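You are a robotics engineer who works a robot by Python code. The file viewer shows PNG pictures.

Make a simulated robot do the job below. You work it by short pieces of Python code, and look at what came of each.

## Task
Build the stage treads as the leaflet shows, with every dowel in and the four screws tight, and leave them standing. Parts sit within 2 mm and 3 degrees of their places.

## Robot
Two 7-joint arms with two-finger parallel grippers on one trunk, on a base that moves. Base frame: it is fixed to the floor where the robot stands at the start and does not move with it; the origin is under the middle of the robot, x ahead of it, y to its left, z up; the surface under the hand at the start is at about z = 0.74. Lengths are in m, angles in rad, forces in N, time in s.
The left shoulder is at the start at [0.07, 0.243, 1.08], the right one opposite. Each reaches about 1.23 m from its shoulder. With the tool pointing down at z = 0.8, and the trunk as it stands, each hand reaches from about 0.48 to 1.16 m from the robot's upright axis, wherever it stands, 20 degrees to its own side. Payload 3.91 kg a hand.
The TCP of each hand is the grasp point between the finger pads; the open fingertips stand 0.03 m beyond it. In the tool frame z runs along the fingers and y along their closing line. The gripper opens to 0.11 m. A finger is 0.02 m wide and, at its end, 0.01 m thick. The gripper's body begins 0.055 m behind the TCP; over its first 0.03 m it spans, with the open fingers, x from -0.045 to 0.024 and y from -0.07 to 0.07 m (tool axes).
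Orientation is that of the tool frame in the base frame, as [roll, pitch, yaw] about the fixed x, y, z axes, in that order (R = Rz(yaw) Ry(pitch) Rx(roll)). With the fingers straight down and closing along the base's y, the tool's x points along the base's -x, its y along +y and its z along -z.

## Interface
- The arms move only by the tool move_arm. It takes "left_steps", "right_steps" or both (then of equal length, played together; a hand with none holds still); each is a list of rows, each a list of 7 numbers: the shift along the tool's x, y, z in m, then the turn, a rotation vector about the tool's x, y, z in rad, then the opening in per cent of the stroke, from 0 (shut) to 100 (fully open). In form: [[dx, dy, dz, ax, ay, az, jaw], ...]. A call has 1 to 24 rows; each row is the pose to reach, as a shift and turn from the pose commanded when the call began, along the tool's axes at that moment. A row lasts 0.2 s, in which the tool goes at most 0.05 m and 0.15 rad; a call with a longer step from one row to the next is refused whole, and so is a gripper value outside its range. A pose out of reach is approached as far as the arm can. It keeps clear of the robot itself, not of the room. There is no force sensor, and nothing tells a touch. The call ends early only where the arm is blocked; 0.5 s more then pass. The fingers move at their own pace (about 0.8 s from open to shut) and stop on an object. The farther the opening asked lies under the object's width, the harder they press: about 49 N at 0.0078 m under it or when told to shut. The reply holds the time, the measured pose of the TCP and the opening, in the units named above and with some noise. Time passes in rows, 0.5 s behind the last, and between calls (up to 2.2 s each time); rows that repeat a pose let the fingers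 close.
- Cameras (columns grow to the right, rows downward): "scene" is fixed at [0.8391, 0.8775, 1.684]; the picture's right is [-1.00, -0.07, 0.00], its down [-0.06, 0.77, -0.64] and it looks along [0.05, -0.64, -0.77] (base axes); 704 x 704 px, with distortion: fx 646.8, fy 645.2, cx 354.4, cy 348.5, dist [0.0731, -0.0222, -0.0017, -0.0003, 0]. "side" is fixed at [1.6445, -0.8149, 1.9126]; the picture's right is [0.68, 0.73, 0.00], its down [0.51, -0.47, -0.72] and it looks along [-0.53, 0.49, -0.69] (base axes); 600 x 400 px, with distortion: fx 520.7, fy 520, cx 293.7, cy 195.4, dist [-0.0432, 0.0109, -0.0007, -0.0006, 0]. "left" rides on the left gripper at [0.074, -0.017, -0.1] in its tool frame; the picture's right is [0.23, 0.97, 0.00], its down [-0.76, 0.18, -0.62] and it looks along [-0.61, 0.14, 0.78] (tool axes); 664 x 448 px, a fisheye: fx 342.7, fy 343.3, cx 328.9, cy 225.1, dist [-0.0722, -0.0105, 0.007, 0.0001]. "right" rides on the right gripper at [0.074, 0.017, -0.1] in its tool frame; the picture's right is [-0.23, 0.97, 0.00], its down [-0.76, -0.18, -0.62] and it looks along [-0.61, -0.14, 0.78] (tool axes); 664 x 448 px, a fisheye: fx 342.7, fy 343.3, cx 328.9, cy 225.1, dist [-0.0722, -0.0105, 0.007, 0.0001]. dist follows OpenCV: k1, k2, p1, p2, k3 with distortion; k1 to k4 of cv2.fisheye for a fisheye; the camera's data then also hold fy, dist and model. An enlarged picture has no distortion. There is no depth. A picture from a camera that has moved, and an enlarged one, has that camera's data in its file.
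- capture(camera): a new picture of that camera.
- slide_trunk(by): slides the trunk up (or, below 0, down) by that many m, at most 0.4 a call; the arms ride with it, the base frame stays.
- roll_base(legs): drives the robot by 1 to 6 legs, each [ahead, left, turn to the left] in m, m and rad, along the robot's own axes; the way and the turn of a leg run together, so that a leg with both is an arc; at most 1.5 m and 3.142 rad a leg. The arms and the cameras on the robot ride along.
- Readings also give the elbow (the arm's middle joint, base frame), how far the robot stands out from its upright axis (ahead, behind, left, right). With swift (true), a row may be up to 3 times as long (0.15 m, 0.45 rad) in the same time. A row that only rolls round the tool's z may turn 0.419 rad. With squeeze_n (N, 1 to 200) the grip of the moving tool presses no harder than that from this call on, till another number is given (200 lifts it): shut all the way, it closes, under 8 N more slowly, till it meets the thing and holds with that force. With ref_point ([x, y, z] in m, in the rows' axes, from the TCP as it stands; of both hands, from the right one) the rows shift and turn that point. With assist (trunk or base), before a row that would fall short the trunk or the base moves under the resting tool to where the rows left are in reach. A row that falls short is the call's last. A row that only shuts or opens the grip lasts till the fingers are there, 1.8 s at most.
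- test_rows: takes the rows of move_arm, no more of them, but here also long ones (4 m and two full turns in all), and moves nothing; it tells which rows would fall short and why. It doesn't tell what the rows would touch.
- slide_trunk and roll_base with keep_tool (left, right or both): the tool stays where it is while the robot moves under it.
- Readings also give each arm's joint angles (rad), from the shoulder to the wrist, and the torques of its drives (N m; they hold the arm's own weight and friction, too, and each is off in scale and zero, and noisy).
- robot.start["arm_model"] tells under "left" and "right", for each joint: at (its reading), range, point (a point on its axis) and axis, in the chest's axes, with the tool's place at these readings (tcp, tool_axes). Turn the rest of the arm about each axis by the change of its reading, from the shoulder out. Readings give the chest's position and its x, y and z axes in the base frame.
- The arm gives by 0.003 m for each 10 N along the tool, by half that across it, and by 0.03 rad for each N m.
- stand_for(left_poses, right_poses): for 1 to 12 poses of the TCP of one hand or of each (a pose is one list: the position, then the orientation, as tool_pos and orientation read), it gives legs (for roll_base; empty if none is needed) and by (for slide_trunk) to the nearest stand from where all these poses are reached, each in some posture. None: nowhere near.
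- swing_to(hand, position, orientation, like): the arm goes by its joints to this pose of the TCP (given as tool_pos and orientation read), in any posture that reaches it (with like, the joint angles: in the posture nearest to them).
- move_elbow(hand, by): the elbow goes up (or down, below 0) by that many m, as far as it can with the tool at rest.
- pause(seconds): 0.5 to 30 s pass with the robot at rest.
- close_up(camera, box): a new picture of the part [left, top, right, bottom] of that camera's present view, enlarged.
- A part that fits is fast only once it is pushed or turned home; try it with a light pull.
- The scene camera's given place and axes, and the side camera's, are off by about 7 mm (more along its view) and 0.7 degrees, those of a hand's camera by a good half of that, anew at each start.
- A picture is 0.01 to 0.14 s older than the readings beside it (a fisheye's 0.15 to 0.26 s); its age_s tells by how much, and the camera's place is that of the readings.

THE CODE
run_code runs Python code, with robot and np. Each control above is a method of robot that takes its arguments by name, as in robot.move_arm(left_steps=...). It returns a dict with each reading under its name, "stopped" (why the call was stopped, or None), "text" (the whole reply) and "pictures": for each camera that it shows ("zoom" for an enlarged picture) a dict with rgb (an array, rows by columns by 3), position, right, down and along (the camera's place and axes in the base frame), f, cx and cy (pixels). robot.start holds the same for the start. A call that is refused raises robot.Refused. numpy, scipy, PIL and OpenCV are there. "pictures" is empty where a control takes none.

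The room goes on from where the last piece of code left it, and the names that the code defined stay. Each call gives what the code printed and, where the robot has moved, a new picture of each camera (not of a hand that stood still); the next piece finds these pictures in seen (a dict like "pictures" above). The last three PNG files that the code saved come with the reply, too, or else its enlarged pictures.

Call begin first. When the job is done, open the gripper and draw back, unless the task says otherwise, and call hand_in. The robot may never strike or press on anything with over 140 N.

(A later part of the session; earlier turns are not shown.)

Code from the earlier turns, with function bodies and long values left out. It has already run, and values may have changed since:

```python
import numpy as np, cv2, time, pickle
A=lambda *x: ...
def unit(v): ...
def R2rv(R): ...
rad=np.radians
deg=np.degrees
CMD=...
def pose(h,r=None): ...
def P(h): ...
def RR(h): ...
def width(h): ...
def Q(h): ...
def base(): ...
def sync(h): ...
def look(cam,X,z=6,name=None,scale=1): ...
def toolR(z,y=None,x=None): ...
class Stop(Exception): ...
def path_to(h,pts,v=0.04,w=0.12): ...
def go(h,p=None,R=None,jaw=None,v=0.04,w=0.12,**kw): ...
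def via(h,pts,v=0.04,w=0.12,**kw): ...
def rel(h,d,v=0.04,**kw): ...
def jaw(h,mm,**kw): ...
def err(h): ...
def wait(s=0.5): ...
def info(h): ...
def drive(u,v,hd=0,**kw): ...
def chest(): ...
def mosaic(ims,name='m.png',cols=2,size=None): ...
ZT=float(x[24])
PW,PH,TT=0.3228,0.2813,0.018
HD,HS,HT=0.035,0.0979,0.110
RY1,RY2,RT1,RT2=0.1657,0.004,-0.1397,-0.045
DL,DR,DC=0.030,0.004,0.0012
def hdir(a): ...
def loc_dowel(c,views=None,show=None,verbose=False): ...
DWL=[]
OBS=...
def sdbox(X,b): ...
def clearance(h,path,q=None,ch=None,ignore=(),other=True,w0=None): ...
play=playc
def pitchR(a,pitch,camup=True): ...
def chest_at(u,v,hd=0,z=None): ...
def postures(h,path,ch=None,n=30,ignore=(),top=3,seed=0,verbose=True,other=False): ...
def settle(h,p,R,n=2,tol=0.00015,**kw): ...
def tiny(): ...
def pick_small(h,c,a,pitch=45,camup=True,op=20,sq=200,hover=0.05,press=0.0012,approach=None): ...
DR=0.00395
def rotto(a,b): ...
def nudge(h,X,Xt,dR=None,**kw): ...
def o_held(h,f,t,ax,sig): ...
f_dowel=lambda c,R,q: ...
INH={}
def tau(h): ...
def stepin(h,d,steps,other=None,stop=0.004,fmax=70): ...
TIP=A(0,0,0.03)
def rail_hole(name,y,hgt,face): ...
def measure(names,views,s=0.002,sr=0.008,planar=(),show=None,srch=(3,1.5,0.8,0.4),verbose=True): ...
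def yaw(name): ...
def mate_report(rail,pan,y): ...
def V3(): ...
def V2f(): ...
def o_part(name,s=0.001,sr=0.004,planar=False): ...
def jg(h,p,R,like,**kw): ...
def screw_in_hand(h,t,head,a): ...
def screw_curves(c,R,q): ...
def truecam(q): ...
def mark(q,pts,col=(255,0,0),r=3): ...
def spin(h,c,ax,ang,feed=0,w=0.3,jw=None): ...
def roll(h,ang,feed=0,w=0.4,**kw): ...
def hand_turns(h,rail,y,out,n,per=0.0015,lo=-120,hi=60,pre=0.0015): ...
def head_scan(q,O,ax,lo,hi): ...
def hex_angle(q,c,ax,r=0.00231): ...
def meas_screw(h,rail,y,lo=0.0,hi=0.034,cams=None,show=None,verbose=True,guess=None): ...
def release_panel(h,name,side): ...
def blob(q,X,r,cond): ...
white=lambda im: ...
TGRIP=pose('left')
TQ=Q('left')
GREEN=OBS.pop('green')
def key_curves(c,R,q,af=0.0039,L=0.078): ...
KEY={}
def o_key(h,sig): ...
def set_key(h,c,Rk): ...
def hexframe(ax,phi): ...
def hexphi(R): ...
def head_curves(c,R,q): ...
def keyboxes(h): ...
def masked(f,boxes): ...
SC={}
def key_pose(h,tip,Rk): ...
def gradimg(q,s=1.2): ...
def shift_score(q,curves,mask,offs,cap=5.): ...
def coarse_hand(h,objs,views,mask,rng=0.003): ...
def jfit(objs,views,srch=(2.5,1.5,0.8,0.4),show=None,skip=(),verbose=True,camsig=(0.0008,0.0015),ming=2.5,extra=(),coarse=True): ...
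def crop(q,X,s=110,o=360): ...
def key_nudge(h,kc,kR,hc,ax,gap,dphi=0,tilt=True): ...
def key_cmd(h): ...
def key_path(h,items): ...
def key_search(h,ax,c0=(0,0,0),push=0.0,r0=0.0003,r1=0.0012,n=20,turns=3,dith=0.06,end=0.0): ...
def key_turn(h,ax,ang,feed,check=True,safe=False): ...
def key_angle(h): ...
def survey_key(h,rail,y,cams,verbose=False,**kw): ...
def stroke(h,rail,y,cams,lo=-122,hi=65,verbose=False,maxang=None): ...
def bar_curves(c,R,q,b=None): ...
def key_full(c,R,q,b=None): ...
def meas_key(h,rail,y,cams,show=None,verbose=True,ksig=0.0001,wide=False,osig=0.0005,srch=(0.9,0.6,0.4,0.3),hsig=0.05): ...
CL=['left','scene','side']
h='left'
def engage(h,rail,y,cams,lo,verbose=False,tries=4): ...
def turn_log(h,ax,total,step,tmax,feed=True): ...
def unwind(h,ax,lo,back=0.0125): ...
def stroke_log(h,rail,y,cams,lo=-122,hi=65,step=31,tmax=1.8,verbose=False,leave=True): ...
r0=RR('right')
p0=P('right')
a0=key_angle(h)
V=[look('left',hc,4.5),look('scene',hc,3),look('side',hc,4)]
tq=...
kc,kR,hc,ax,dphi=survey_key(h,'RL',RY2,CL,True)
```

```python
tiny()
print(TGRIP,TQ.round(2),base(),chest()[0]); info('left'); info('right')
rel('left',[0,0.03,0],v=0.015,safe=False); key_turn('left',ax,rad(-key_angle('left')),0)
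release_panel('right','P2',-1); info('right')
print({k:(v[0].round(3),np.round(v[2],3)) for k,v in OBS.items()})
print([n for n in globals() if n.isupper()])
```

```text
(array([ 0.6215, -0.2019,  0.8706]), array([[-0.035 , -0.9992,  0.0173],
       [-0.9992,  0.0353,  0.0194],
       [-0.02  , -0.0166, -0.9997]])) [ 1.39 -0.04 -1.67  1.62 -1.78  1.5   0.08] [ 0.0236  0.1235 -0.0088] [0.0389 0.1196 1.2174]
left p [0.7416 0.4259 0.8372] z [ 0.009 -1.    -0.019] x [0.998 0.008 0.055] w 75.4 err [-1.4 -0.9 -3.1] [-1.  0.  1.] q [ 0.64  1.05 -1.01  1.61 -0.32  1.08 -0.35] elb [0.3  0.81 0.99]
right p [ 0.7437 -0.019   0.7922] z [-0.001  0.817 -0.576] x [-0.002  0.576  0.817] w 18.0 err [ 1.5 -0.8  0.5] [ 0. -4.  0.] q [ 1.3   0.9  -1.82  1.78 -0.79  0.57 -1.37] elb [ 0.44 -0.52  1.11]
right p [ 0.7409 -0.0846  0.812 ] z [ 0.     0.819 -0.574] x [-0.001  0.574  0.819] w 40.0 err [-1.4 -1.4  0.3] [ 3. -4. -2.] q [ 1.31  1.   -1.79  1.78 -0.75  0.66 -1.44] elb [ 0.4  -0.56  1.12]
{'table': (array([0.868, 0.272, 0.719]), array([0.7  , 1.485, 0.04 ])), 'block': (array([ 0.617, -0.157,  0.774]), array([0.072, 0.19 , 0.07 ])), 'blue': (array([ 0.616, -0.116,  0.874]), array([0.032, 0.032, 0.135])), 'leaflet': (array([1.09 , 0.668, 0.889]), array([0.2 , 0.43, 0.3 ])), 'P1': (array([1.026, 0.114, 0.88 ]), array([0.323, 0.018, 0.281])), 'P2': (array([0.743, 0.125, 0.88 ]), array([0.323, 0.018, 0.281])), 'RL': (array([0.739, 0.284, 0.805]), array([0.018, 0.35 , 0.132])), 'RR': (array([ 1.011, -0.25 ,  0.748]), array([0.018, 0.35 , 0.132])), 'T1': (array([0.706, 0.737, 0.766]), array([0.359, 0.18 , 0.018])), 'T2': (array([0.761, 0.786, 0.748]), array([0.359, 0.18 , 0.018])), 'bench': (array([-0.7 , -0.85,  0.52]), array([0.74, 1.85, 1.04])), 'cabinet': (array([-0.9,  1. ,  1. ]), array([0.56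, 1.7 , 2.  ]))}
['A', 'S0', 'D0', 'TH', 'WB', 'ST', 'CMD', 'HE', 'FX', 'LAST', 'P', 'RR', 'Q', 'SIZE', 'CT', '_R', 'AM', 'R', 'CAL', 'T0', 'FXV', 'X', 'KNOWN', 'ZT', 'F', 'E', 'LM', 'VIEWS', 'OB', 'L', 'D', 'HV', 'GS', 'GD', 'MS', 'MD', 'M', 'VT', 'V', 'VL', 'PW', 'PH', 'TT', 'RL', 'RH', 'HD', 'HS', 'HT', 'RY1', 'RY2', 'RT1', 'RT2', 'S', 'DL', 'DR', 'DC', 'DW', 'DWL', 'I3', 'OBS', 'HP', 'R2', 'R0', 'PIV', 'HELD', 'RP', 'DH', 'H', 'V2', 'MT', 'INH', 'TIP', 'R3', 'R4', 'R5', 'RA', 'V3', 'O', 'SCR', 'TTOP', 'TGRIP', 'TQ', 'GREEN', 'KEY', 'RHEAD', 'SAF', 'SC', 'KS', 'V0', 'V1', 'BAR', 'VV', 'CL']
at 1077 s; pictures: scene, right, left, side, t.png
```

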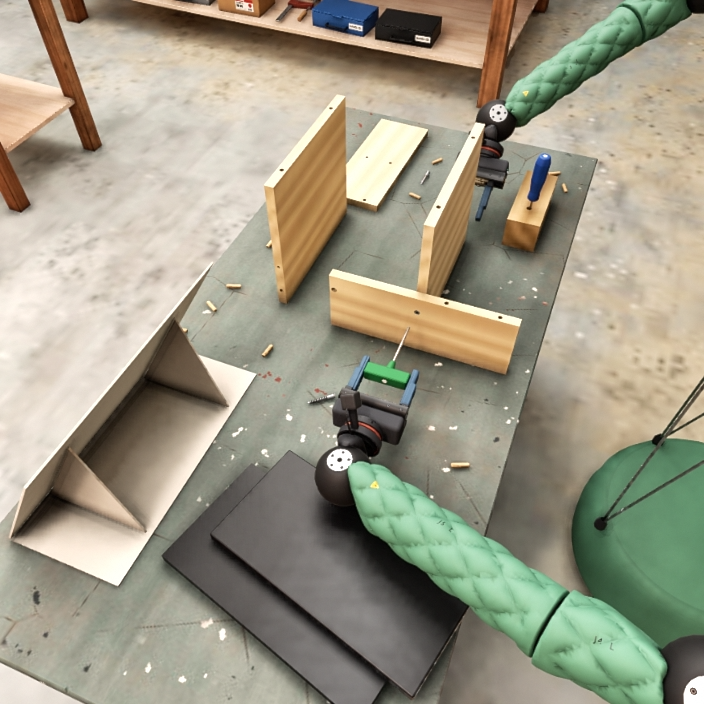

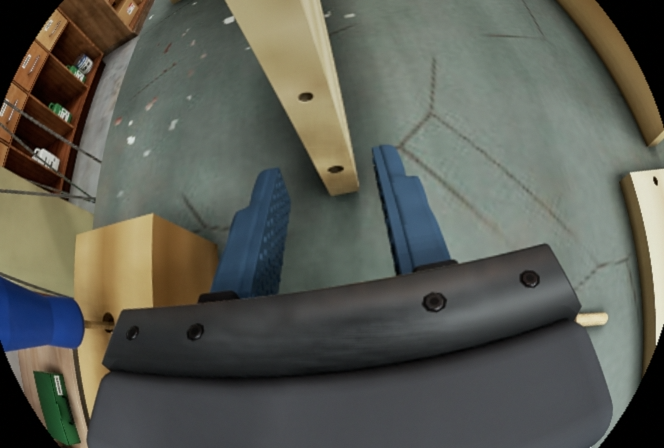

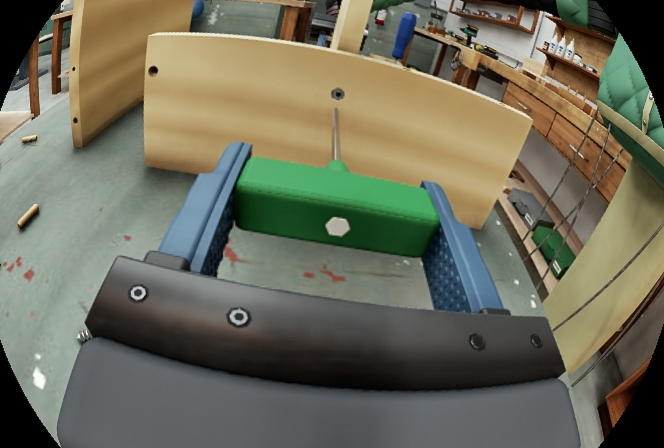

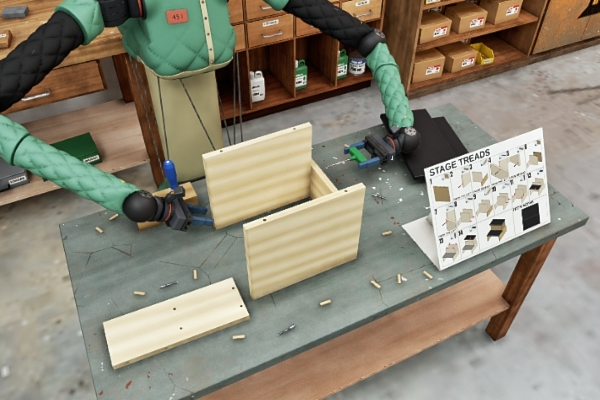

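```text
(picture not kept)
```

```python
tiny()
via('right',[([0.76,-0.13,0.90],None),([0.80,-0.25,1.05],None),([0.85,-0.50,1.10],None)]); info('right')
src='''
def key_clear(h,path,ignore=()):
    pts=np.array([KEY[h][0]-KEY[h][1][:,2]*t for t in np.linspace(0,0.1,8)]); out={}
    for i,s in enumerate(path):
        W=s[0]+pts@s[1].T
        for k,b in OBS.items():
            if k in ignore: continue
            d=sdbox(W,b).min()
            if d<out.get(k,(9,))[0]: out[k]=(round(float(d),3),i)
    return out
def kvia(h,pts,minc=0.015,ignore=(),**kw):
    path=path_to(h,pts); bad={k:v for k,v in key_clear(h,path,ignore).items() if v[0]<minc}
    if bad: raise Stop('key would touch %s of %d'%(bad,len(path)))
    return play({h:path},**kw)
'''
exec(src); open('/workdir/runs/start0/lib3.py','a').write(src)
Rd=toolR([0,0,-1],x=[0,-1,0]); Rkd=rotto(TGRIP[1]@KEY['left'][1][:,2],[0,0,-1])@TGRIP[1]
kvia('left',[([0.74,0.47,1.0],None),([0.70,0.42,1.19],pitchR(-np.pi/2,60)),([0.63,0.2,1.19],Rkd),([0.62,-0.2,1.12],Rkd),([0.6195,-0.2,0.97],Rkd)]); info('left')
HB=A(0.619,-0.2008,0.8085); V=[look(c,HB,5) for c in('left','scene','side')]; mosaic([mark(q,[HB,P('left')+RR('left')@KEY['left'][0]]) for q in V],'m.png',3,520)
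```

```text
right p [ 0.8464 -0.5028  1.098 ] z [-0.     0.819 -0.574] x [-0.002  0.574  0.819] w 40.0 err [-3.6 -2.8 -2. ] [ 2. -5. -1.] q [ 1.51  1.17 -1.5   1.15 -0.64  1.59 -1.59] elb [ 0.34 -0.61  1.21]
left p [ 0.6167 -0.1997  0.9688] z [ 0.017 -0.012 -1.   ] x [-0.039 -0.999  0.011] w 75.4 err [-2.8  0.3 -1.2] [-4.  2. -4.] q [ 1.5  -0.03 -1.61  1.68 -1.67  1.53  0.1 ] elb [0.64 0.31 1.19]
at 1091 s; pictures: scene, right, left, side, t.png, m.png
```

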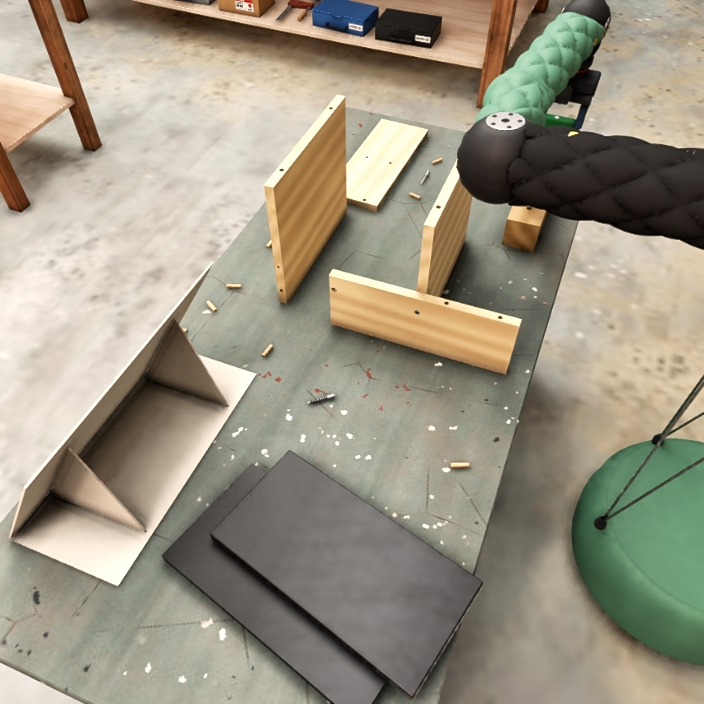

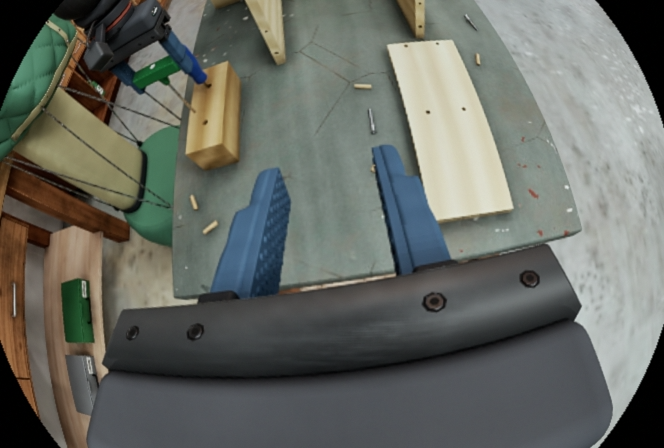

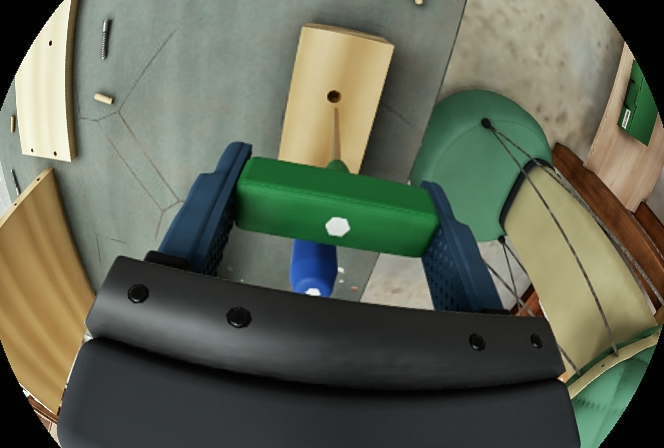

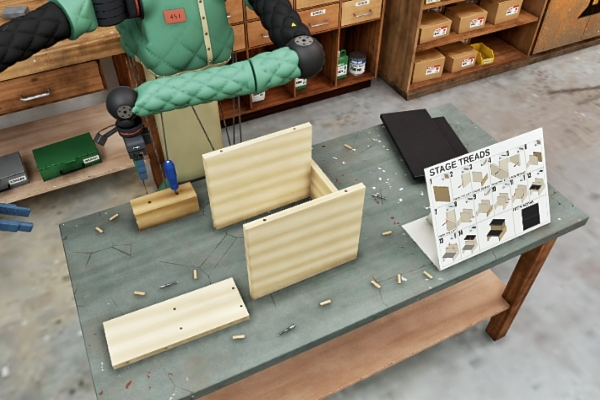

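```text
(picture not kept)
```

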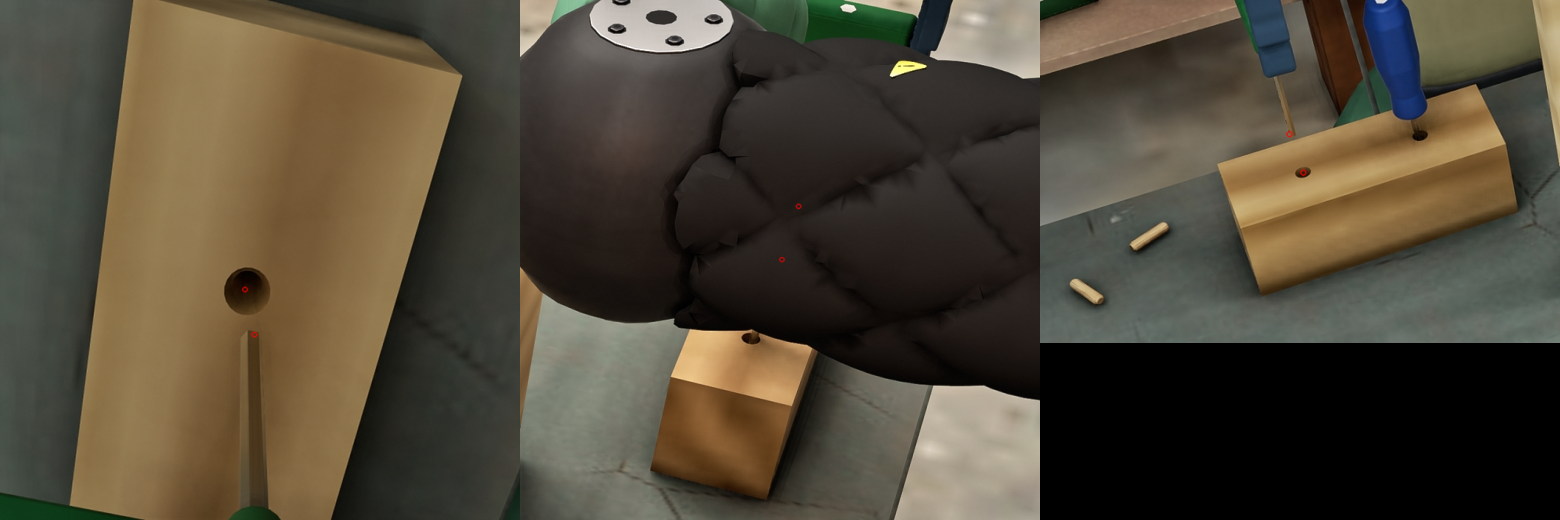

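```python
tiny(); h='left'
V=[look(c,HB+A(0,0,0.03),5) for c in('left','side')]
ok=o_key(h,[.001,.001,.0003,.01,.01,.02]); ok['f']=key_full
(kc,kR),=jfit([ok],V,srch=(2,1.2,0.6,0.4)); set_key(h,kc,kR); print(KEY[h][0],kc,kR[:,2])
nudge(h,kc,HB+A(0,0,0.006),rotto(kR[:,2],[0,0,-1]),v=0.015)
V=[look(c,HB,6) for c in('left','side')]; mosaic([crop(q,HB,150,450) for q in V],'m.png',2); print(P(h)+RR(h)@KEY[h][0]-HB)
```

```text
inl [(60, 63), (55, 55)] | d [-1.2, -0.4, -0.1, 4.8, -10.2, -10.3] [0.7, 0.9, -0.6, -0.2, 0.1, 0.1] | sd [0.13, 0.07, 0.29] [0.63, 0.25, 0.58]
[0.0004 0.0011 0.1233] [ 0.6184 -0.2006  0.8449] [ 0.0033  0.0058 -1.    ]
[ 0.0003 -0.0007  0.0075]
at 1092 s; pictures: scene, left, side, t.png, m.png
```

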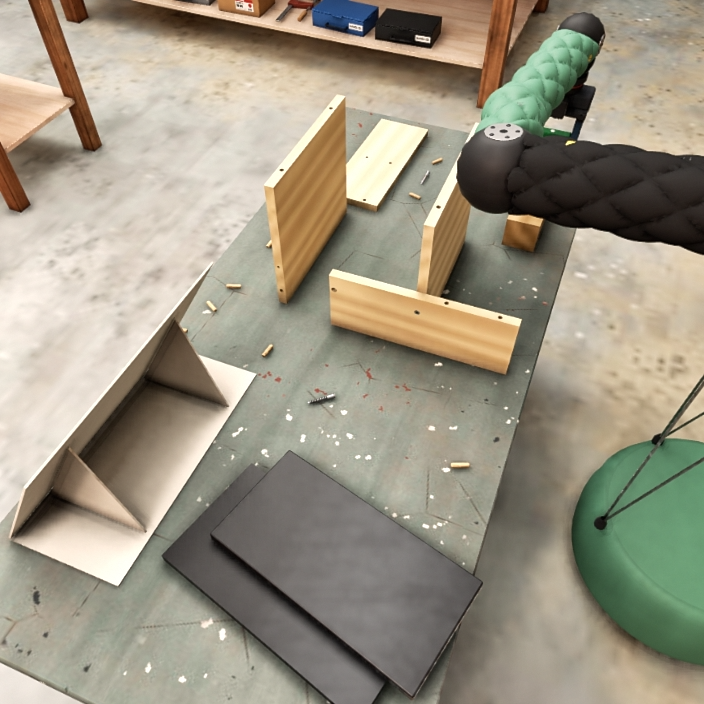

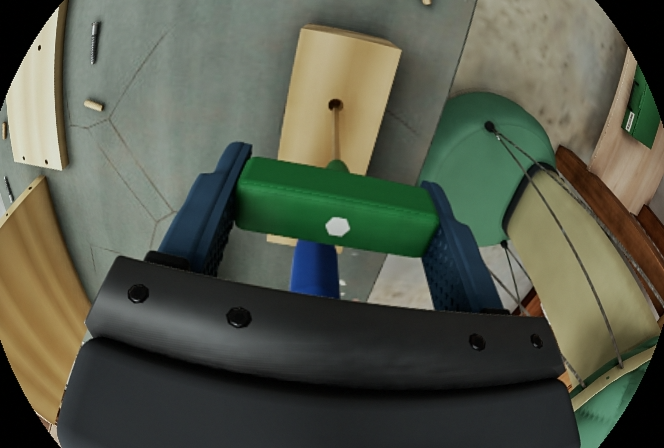

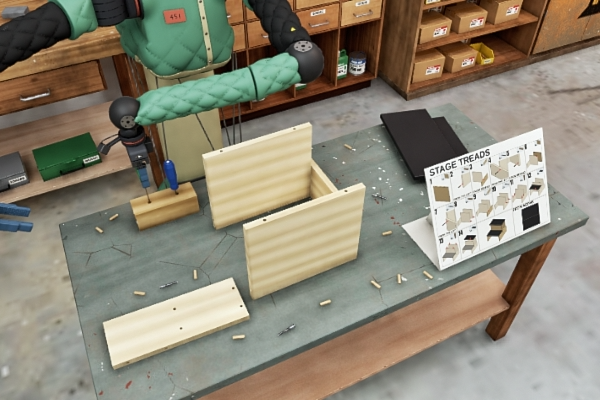

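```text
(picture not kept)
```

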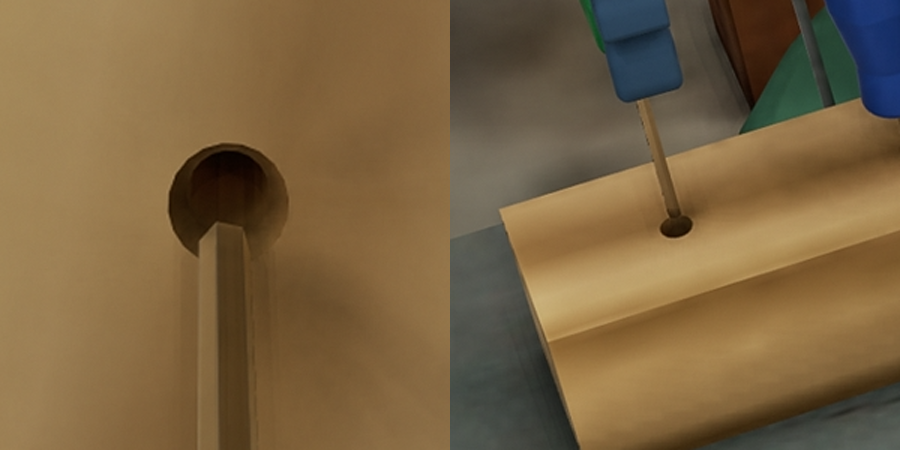

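```python
tiny()
rel(h,[-0.0005,0,0],safe=False); d=P(h)[2]-0.8715
adv,lag=stepin(h,[0,0,-1],[0.008,0.005,0.005,0.01,0.015,0.015,d-0.058-0.003,0.003],stop=0.003)
if lag<0.003:
    TGRIP2=pose(h); TQ2=Q(h); jaw(h,100,safe=False); wait(0.5); rel(h,[0,0,0.09],v=0.02,safe=False); OBS['green']=GREEN
V=[look(c,HB+A(0,0,0.04),4) for c in('left','side')]; mosaic(V,'m.png',2,600); print(TGRIP2)
```

```text
cmd:adv 8.0:9.0(0N) 13.0:13.7(-0N) 18.0:19.0(-2N) 28.0:27.7(-1N) 43.0:44.2(-2N) 58.0:56.6(-2N) 64.9:67.4(-1N) 67.9:68.5(0N) lateral [0.  0.5 0. ]
(array([ 0.6183, -0.1992,  0.8709]), array([[-0.038 , -0.9991,  0.0162],
       [-0.9992,  0.0378, -0.0106],
       [ 0.01  , -0.0166, -0.9998]]))
at 1100 s; pictures: scene, left, side, t.png, m.png
```

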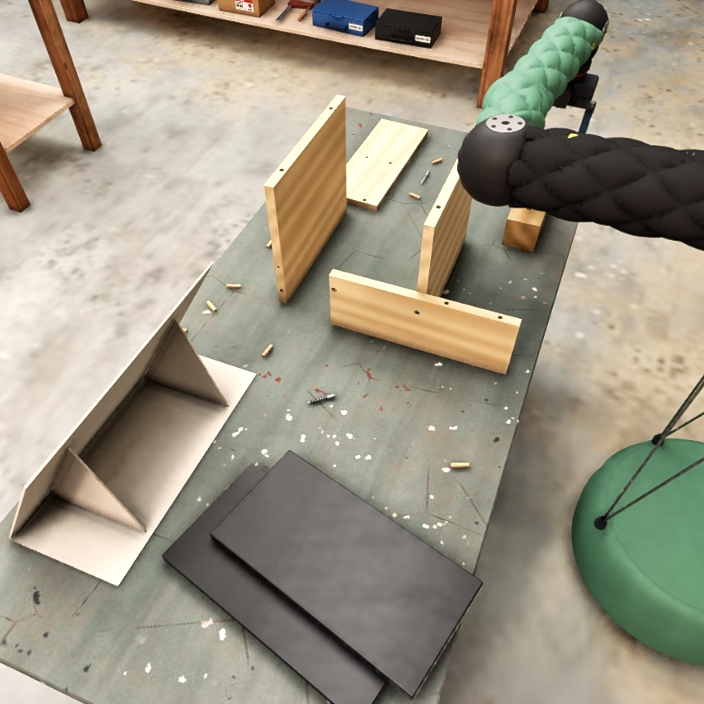

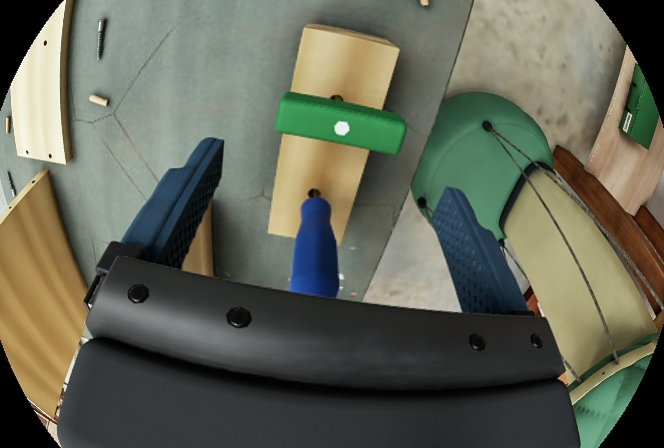

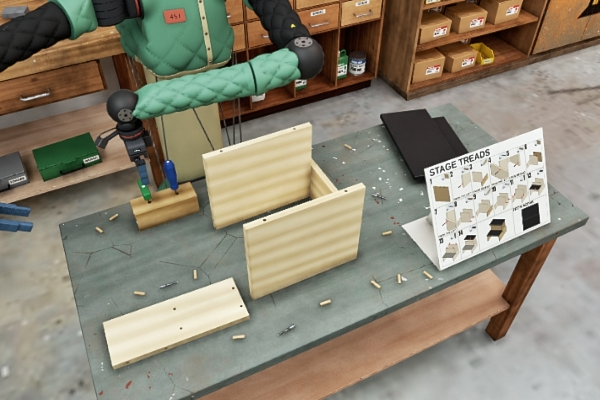

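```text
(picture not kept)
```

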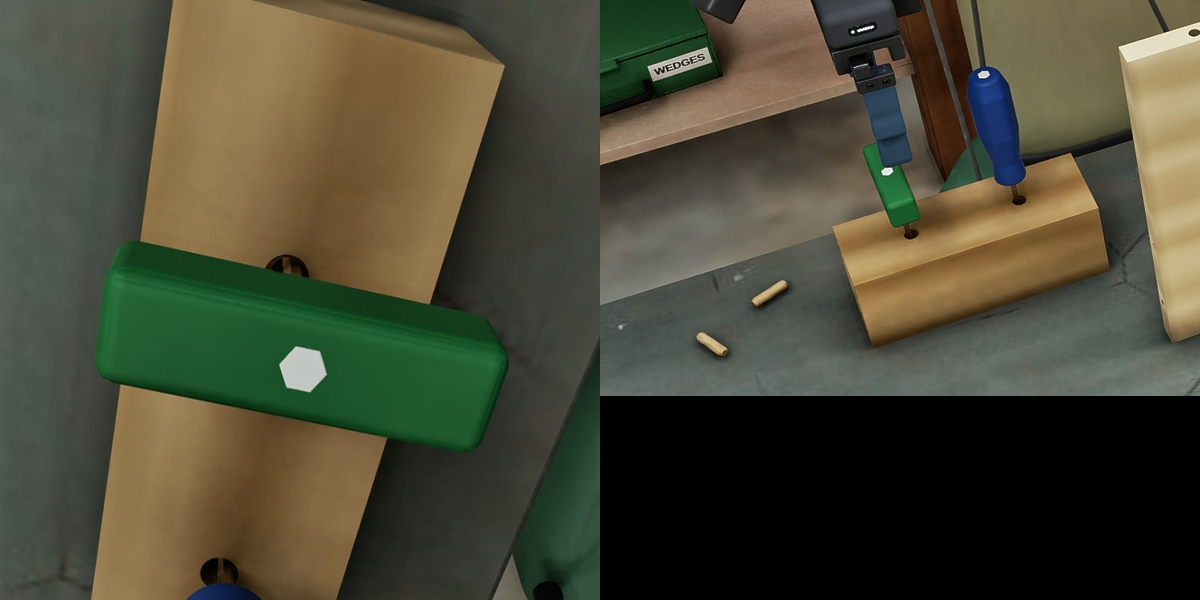

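```python
tiny()
via('left',[([0.62,-0.2,1.10],None,0),([0.63,0.2,1.15],None),([0.72,0.42,1.10],pitchR(-np.pi/2,60))])
V=V2f(); measure(['P2','RL','P1'],V,planar=['P1']); mate_report('RL','P2',RY2)
H,hax=rail_hole('RL',RY1,HD,-1); print(H,hax)
R45=pitchR(np.pi/2,45); pin=H-R45@A(0.0008,0,0.0358)-hax*0.005
R20=pitchR(np.pi/2,20); pp=H-hax*0.02-R20@TIP
Rl=pitchR(-np.pi/2,25); pl=rail_hole('RL',RY1-0.005,HD,1)[0]-Rl@TIP
for b in((0.024,0.123),(0.05,0.0),(0.08,-0.1),(0.12,0.0),(0.12,-0.1)):
    print(b); ch=chest_at(*b)
    postures('right',[(pin,R45,7)],ch,top=1,n=15); postures('right',[(pp,R20,0)],ch,top=1,n=15); postures('left',[(pl,Rl,0)],ch,top=1,n=15)
```

```text
inl [(130, 142), (253, 258)] | d [-1.0, -2.2, -0.0, 2.7, -1.0, -3.1] [0.0, 0.1, -0.2, -1.1, 0.3, 2.0] [0.3, -0.1, 0.0, 0.0, 0.0, 0.1] | sd [0.46, 0.48, 0.45] [0.14, 0.22, 0.26] [0.11, 0.14, 0.01]
RL P2 rail-panel dowel [ 0.16 -9.1  -0.55] screw [ 0.24 -8.86 -0.55] yaw 2.3 z [-0.1 -0.2 -0.1 -0.2] [-0.4 -0.5  0.4  0.4]
[0.9044 0.2754 0.7742] [-0.0006  1.     -0.0011]
(0.024, 0.123)
 1.02 [ 1.34  0.32 -1.77  1.24 -1.    0.68 -1.03] -> [ 1.36  0.34 -1.79  1.28 -1.01  0.67 -1.  ] marg 0.74 j2 j6 0.67 clr -0.023 self 0.28 jump 0.00
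 1.22 [ 1.37  0.33 -2.01  1.18  0.14  0.64 -2.01] -> [ 1.38  0.35 -2.01  1.22  0.14  0.62 -2.  ] marg 0.56 j3 j6 0.62 clr 0.003 self 0.28 jump 0.00
 1.56 [ 1.36  0.71 -1.94  1.25 -0.15  0.88 -1.92] -> [ 1.37  0.73 -1.94  1.29 -0.16  0.87 -1.91] marg 0.62 j3 j6 0.87 clr 0.045 self 0.29 jump 0.00
(0.05, 0.0)
 1.21 [ 1.35  0.15 -1.8   1.18  2.07 -0.62  2.25] -> [ 1.36  0.16 -1.81  1.22  2.06 -0.61  2.29] marg 0.57 j2 j6 0.61 clr 0.001 self 0.26 jump 0.00
 1.35 [ 1.39  0.16 -2.06  1.15  0.29  0.53 -2.06] -> [ 1.4   0.18 -2.06  1.19  0.29  0.51 -2.06] marg 0.51 j3 j6 0.51 clr 0.024 self 0.26 jump 0.00
 1.56 [ 1.25  0.87 -1.76  1.24 -0.31  1.04 -1.89] -> [ 1.26  0.89 -1.76  1.28 -0.32  1.02 -1.88] marg 0.80 j3 j6 1.02 clr 0.045 self 0.29 jump 0.00
(0.08, -0.1)
 1.24 [ 1.34  0.   -1.81  1.11  2.01 -0.59  2.36] -> [ 1.36  0.01 -1.82  1.15  2.   -0.57  2.4 ] marg 0.42 j2 j6 0.57 clr 0.018 self 0.24 jump 0.00
 1.41 [ 1.25  0.07 -1.83  1.1  -0.17  0.44 -1.74] -> [ 1.26  0.09 -1.83  1.14 -0.17  0.41 -1.73] marg 0.49 j2 j6 0.41 clr 0.040 self 0.24 jump 0.00
 1.56 [ 1.12  0.98 -1.56  1.21 -0.43  1.18 -1.88] -> [ 1.12  1.   -1.56  1.25 -0.44  1.16 -1.87] marg 0.84 j6 j6 1.16 clr 0.045 self 0.29 jump 0.00
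(0.12, 0.0)
 1.42 [ 1.4   0.2  -1.89  1.39 -1.17  0.49 -0.7 ] -> [ 1.42  0.21 -1.91  1.43 -1.18  0.48 -0.66] marg 0.61 j2 j6 0.48 clr 0.035 self 0.27 jump 0.00
 1.50 [ 1.39  0.23 -2.04  1.36  0.34  0.39 -2.16] -> [ 1.4   0.25 -2.04  1.4   0.34  0.36 -2.16] marg 0.53 j3 j6 0.36 clr 0.052 self 0.27 jump 0.00
 1.56 [ 1.24  0.99 -1.77  1.44 -0.34  0.94 -1.88] -> [ 1.25  1.01 -1.78  1.48 -0.34  0.93 -1.88] marg 0.79 j3 j6 0.93 clr 0.045 self 0.29 jump 0.00
(0.12, -0.1)
 1.38 [ 1.38  0.03 -1.88  1.23 -1.17  0.5  -0.66] -> [ 1.41  0.03 -1.9   1.27 -1.18  0.48 -0.62] marg 0.44 j2 j6 0.48 clr 0.038 self 0.25 jump 0.00
 1.49 [ 1.38  0.06 -2.06  1.22  0.41  0.37 -2.16] -> [ 1.39  0.08 -2.05  1.27  0.42  0.34 -2.16] marg 0.48 j2 j6 0.34 clr 0.055 self 0.25 jump 0.00
 1.56 [ 1.08  1.05 -1.53  1.33 -0.45  1.13 -1.87] -> [ 1.08  1.07 -1.53  1.36 -0.46  1.12 -1.86] marg 0.89 j6 j6 1.12 clr 0.045 self 0.29 jump 0.00
at 1105 s; pictures: scene, left, side, t.png
```

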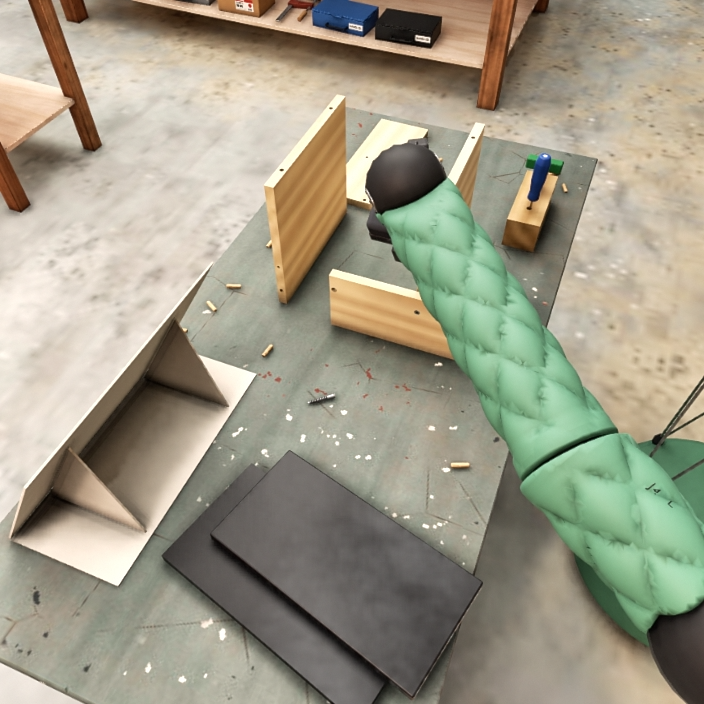

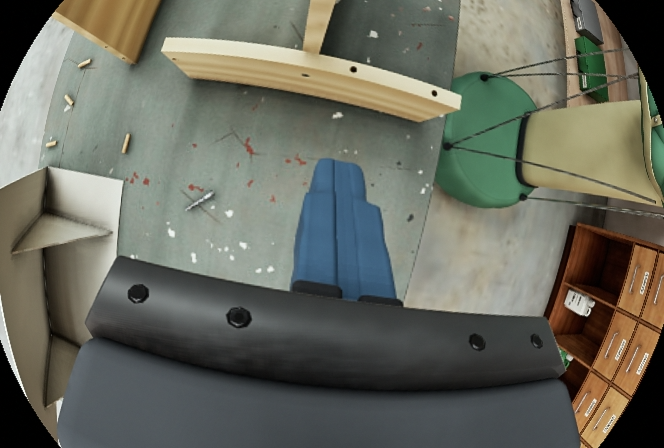

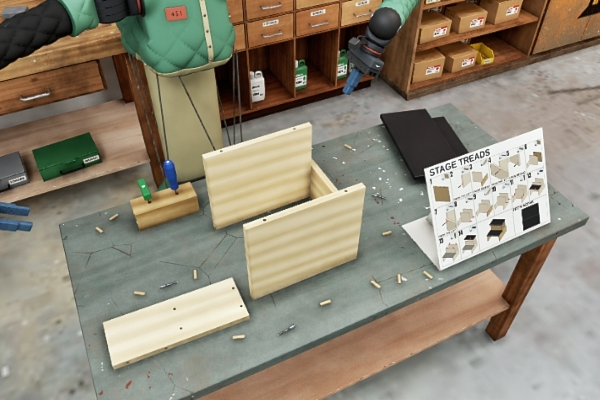

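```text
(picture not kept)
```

```python
tiny()
src='''
def panel_from_rail(pan,rail,y,gap=0):
    H,hax=rail_hole(rail,y,HD,-1); c,R,d=OBS[pan]; Rr=OBS[rail][1]; x=Rr[:,0]*np.sign(Rr[:,0]@R[:,0]); Rn=np.stack([x,np.cross(Rr[:,2],x),Rr[:,2]],1)
    OBS[pan]=(H-hax*(PW/2+gap)+Rr[:,2]*(PH/2-HD),Rn,d)
def pick_dowel(h,i,a,pitch=45,approach=None,free=0.0045,camup=True):
    x=loc_dowel(DWL[i]); a=x[2]+np.round((rad(a)-x[2])/np.pi)*np.pi; c=A(x[0],x[1],0)-hdir(a)*(DL/2-free); print('dowel',x[:2],deg(a).round(1))
    t=pick_small(h,c,a,pitch,camup=camup,approach=approach); p,R=t; cc=R.T@(A(x[0],x[1],ZT+DR)-p); cc[1]=-0.0008 if h=='left' else 0
    INH[h]=(cc,unit((R.T@hdir(a))*A(1,0,1))); print(INH[h]); return t
'''
exec(src); open('/workdir/runs/start0/lib3.py','a').write(src)
panel_from_rail('P2','RL',RY2); rel('left',[-0.05,0.12,0.03]); drive(0.13,-0.05)
measure(['P2','RL'],V2f()); mate_report('RL','P2',RY2)
print(DWL[6]); info('right')
pick_dowel('right',6,56,approach=[([0.86,-0.42,0.95],pitchR(rad(56),45))]); info('right')
```

```text
base [ 0.1346 -0.0508 -0.0068]
inl [(216, 218), (246, 278)] | d [-0.3, 0.0, 0.3, 1.7, -1.1, 0.3] [0.0, -0.0, -0.0, -0.3, 0.0, -0.0] | sd [0.26, 0.14, 0.27] [0.09, 0.16, 0.17]
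RL P2 rail-panel dowel [ 0.22 -0.25 -0.58] screw [ 0.29 -0.12 -0.58] yaw -0.3 z [-0.1 -0.2 -0.1 -0.2] [0.2 0.2 0.4 0.4]
[ 0.8797 -0.313   0.9763]
right p [ 0.9515 -0.6769  1.0977] z [ 0.001  0.82  -0.573] x [-0.001  0.573  0.82 ] w 40.0 err [0. 0. 0.] [0. 0. 0.] q [ 1.52  1.17 -1.51  1.15 -0.64  1.59 -1.59] elb [ 0.44 -0.78  1.21]
dowel [ 0.8794 -0.3132] 53.6
advance [np.float64(0.7), np.float64(1.8), np.float64(1.6), np.float64(3.7), np.float64(3.6), np.float64(3.1)] lag 2.9
grip 6.1 6.1
(array([0.0032, 0.    , 0.0375]), array([0.7088, 0.    , 0.7054]))
right p [ 0.8633 -0.3337  0.799 ] z [ 0.417  0.57  -0.708] x [0.421 0.569 0.706] w 6.1 err [-2.  -0.8  3.4] [-3.  3.  0.] q [ 1.34  1.12 -1.86  1.92 -1.74  0.36 -0.15] elb [ 0.46 -0.77  1.15]
at 1120 s; pictures: scene, right, left, side, t.png
```

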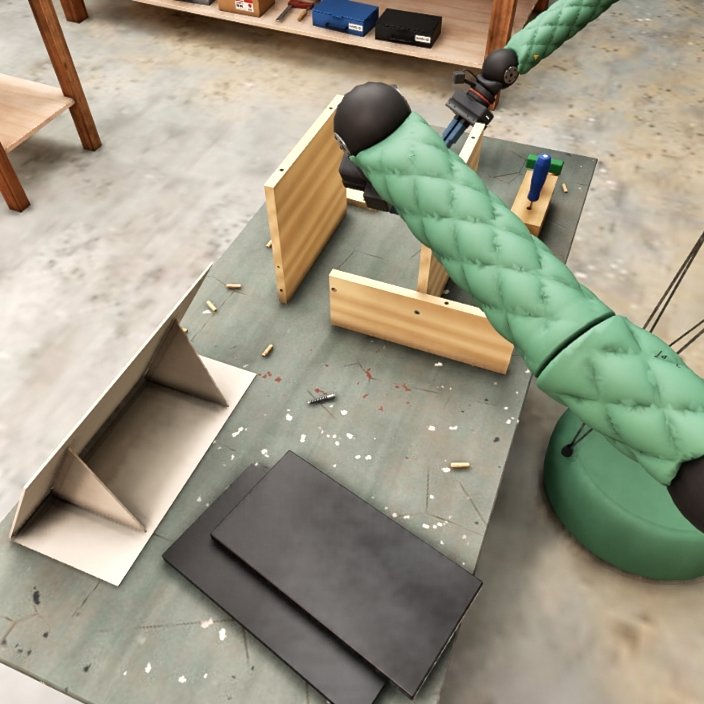

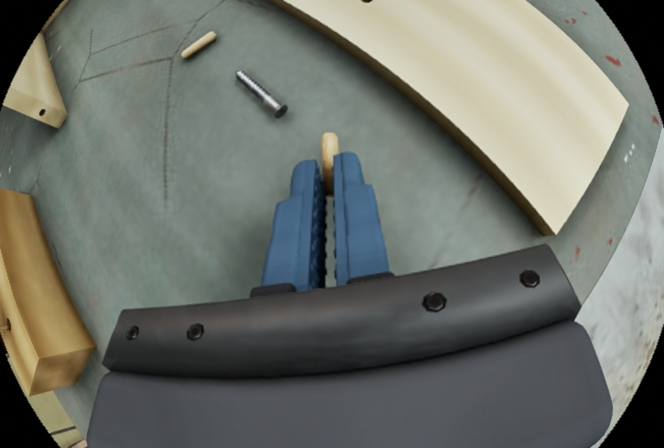

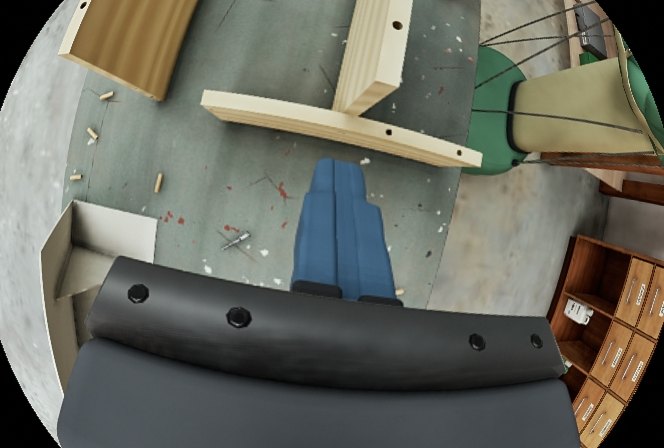

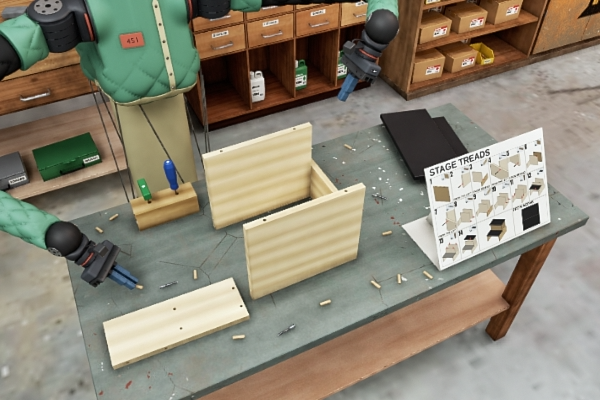

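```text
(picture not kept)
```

```python
tiny()
src='''
def meas_inhand(h,f=None,cams=None,show=None,sig=(.001,.0005,.001,.01,.03,.01)):
    f=f or f_dowel; t,ax=INH[h]; p,R=pose(h); V=[look(c,p+R@t,4.5 if c==h else 6) for c in (cams or [h,'side','scene'])]
    (dc,dR),=jfit([o_held(h,f,t,ax,sig)],V,show=show); pt,Rt=jfit.tool[h]; INH[h]=(Rt.T@(dc-pt),Rt.T@dR[:,2]); print('inhand',(INH[h][0]*1000).round(2),INH[h][1].round(3))
def peg_pose(h,tip,ax,R,half=0.015):
    R=rotto(R@INH[h][1],ax)@R; return A(tip)-A(ax)*half-R@INH[h][0],R
def tip_to(h,X,R,back=0.04,gap=0.003,approach=(),d=None):
    """closed fingertips to gap before X, along the horizontal of the tool"""
    d=unit(R[:,2]*A(1,1,0)) if d is None else A(d); lead=R@A(0.0096,0,0.03); p=A(X)-lead-d*gap
    via(h,list(approach)+[(p-d*back+A(0,0,0.03),R,0),(p-d*back,R)]); sync(h); settle(h,p-d*back,R,1); go(h,CMD[h][0]+d*back,v=0.02,touch='all'); settle(h,p,R,1)
'''
exec(src); open('/workdir/runs/start0/lib3.py','a').write(src); print(TIP)
tip_to('left',rail_hole('RL',RY1-0.004,HD+0.003,1)[0],Rl,gap=0.002,approach=[([0.89,0.42,0.95],pitchR(-np.pi/2,35))]); info('left')
via('right',[([0.88,-0.2,0.85],R45)]); meas_inhand('right',show='f.png')
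```

```text
[0.   0.   0.03]
left p [0.8999 0.328  0.7817] z [-0.001 -0.907 -0.422] x [-0.002 -0.422  0.907] w 0.0 err [2.4 3.1 0.6] [-0. -2. -2.] q [ 0.84  1.05 -1.19  1.44 -0.66  1.11 -1.72] elb [0.44 0.64 1.03]
inl [(5, 8), (17, 21), (22, 31)] | d [-0.4, 0.1, -0.3, -1.4, 1.7, 1.4] [2.6, -1.2, -1.6, 0.0, -0.0, -0.0] | sd [0.39, 0.16, 0.55] [0.2, 0.28, 0.61]
inhand [ 2.84  0.1  37.23] [0.71  0.002 0.704]
at 1126 s; pictures: scene, right, left, side, t.png, f.png
```

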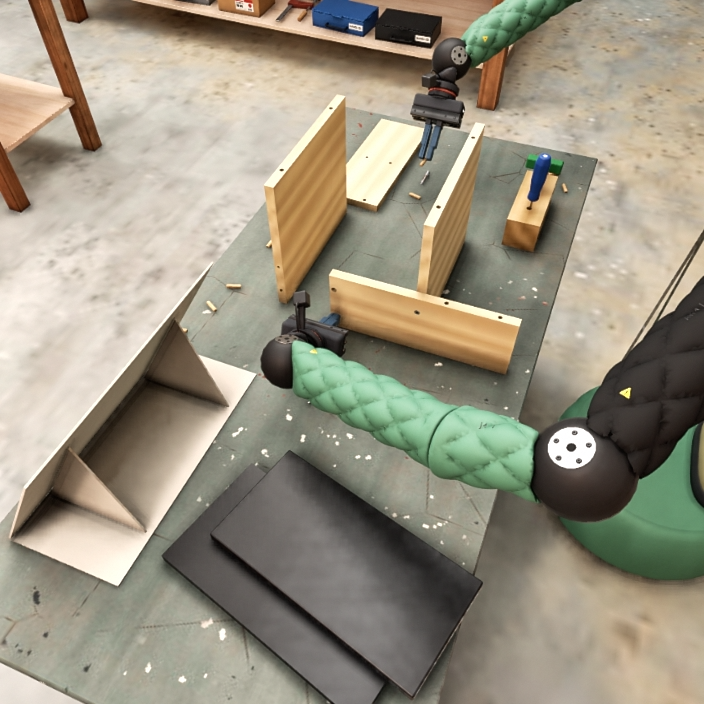

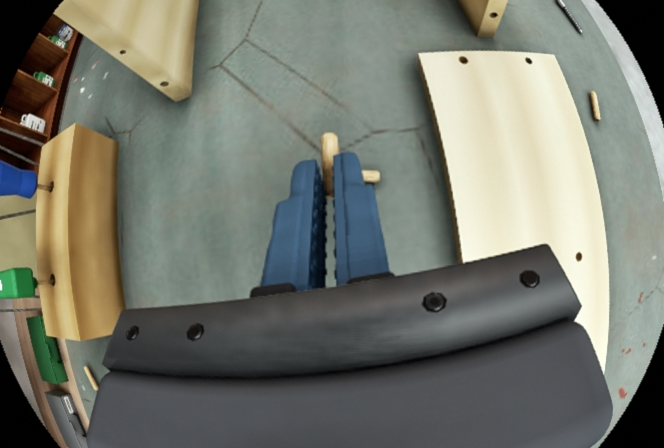

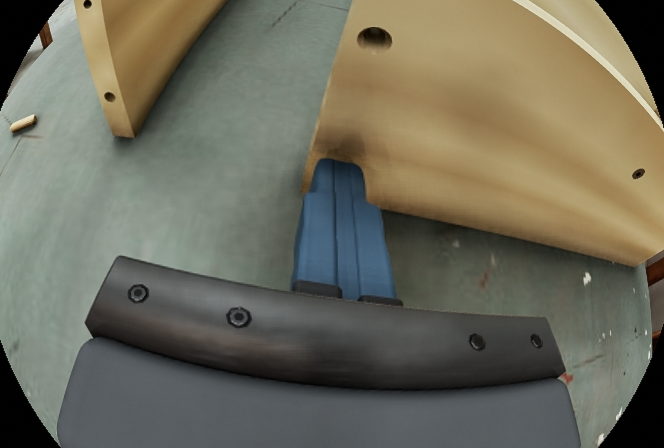

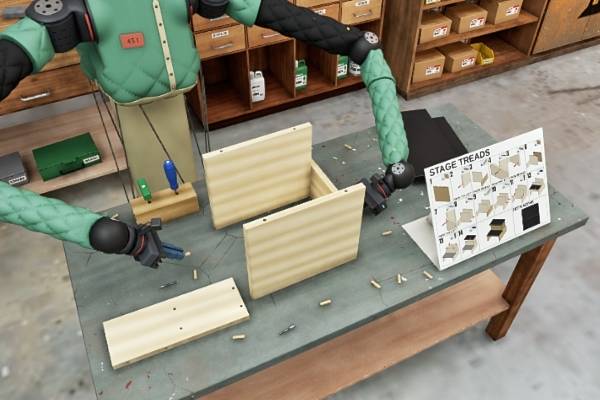

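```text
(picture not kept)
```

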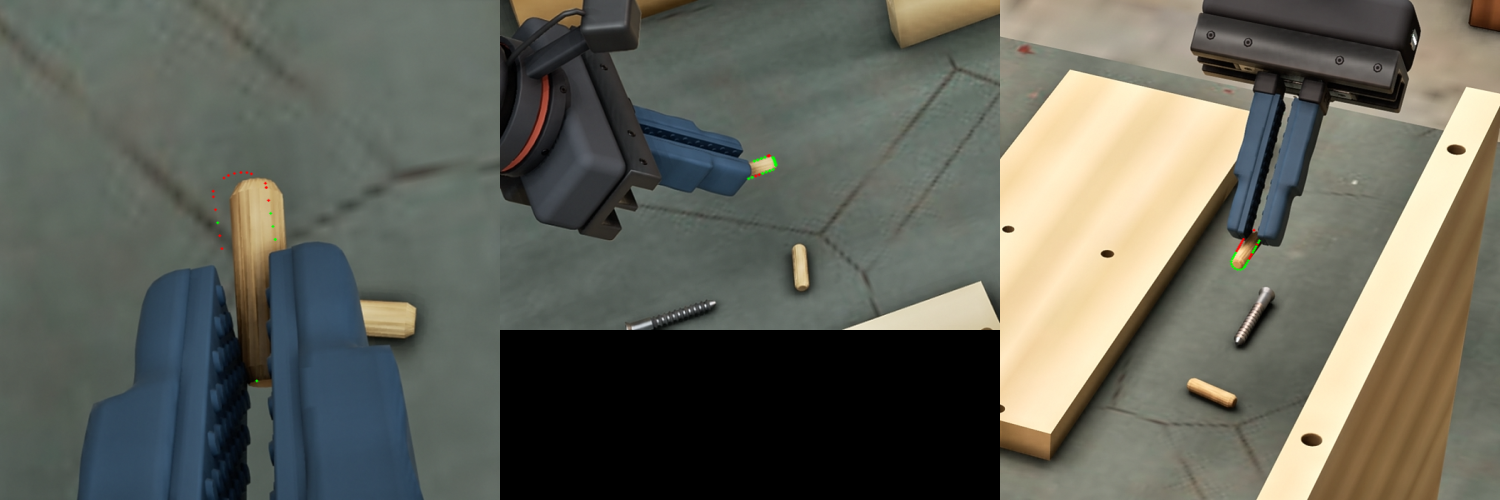

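```python
tiny(); h='right'
INH[h]=(A(0.0020,0.0022,0.037),INH[h][1]); meas_inhand(h,show='f.png')
H,hax=rail_hole('RL',RY1,HD,-1); p,R=peg_pose(h,H-hax*0.012,hax,R45)
path=path_to(h,[([0.90,-0.05,0.85],R),(p-hax*0.06+A(0,0,0.02),R),(p,R)]); w,qs=clearance(h,path); print({k:v for k,v in w.items() if v[0]<0.05},qs[-1].round(2))
```

```text
inl [(16, 26), (18, 21), (25, 33)] | d [-0.3, -0.2, -0.3, -5.0, -1.1, 5.0] [0.4, -0.0, -1.4, 0.0, -0.0, -0.1] | sd [0.27, 0.09, 0.57] [0.17, 0.3, 0.57]
inhand [ 1.74  2.01 36.74] [0.709 0.009 0.705]
{('finger', 'table'): (0.0314, 11), ('arm', 'P2'): (0.0414, 11), ('finger', 'RL'): (0.0258, 11), ('finger', 'otherhand'): (0.0477, 11)} [ 1.35  0.18 -1.81  1.41 -1.33  0.54 -0.58]
at 1126 s; pictures: t.png, f.png
```

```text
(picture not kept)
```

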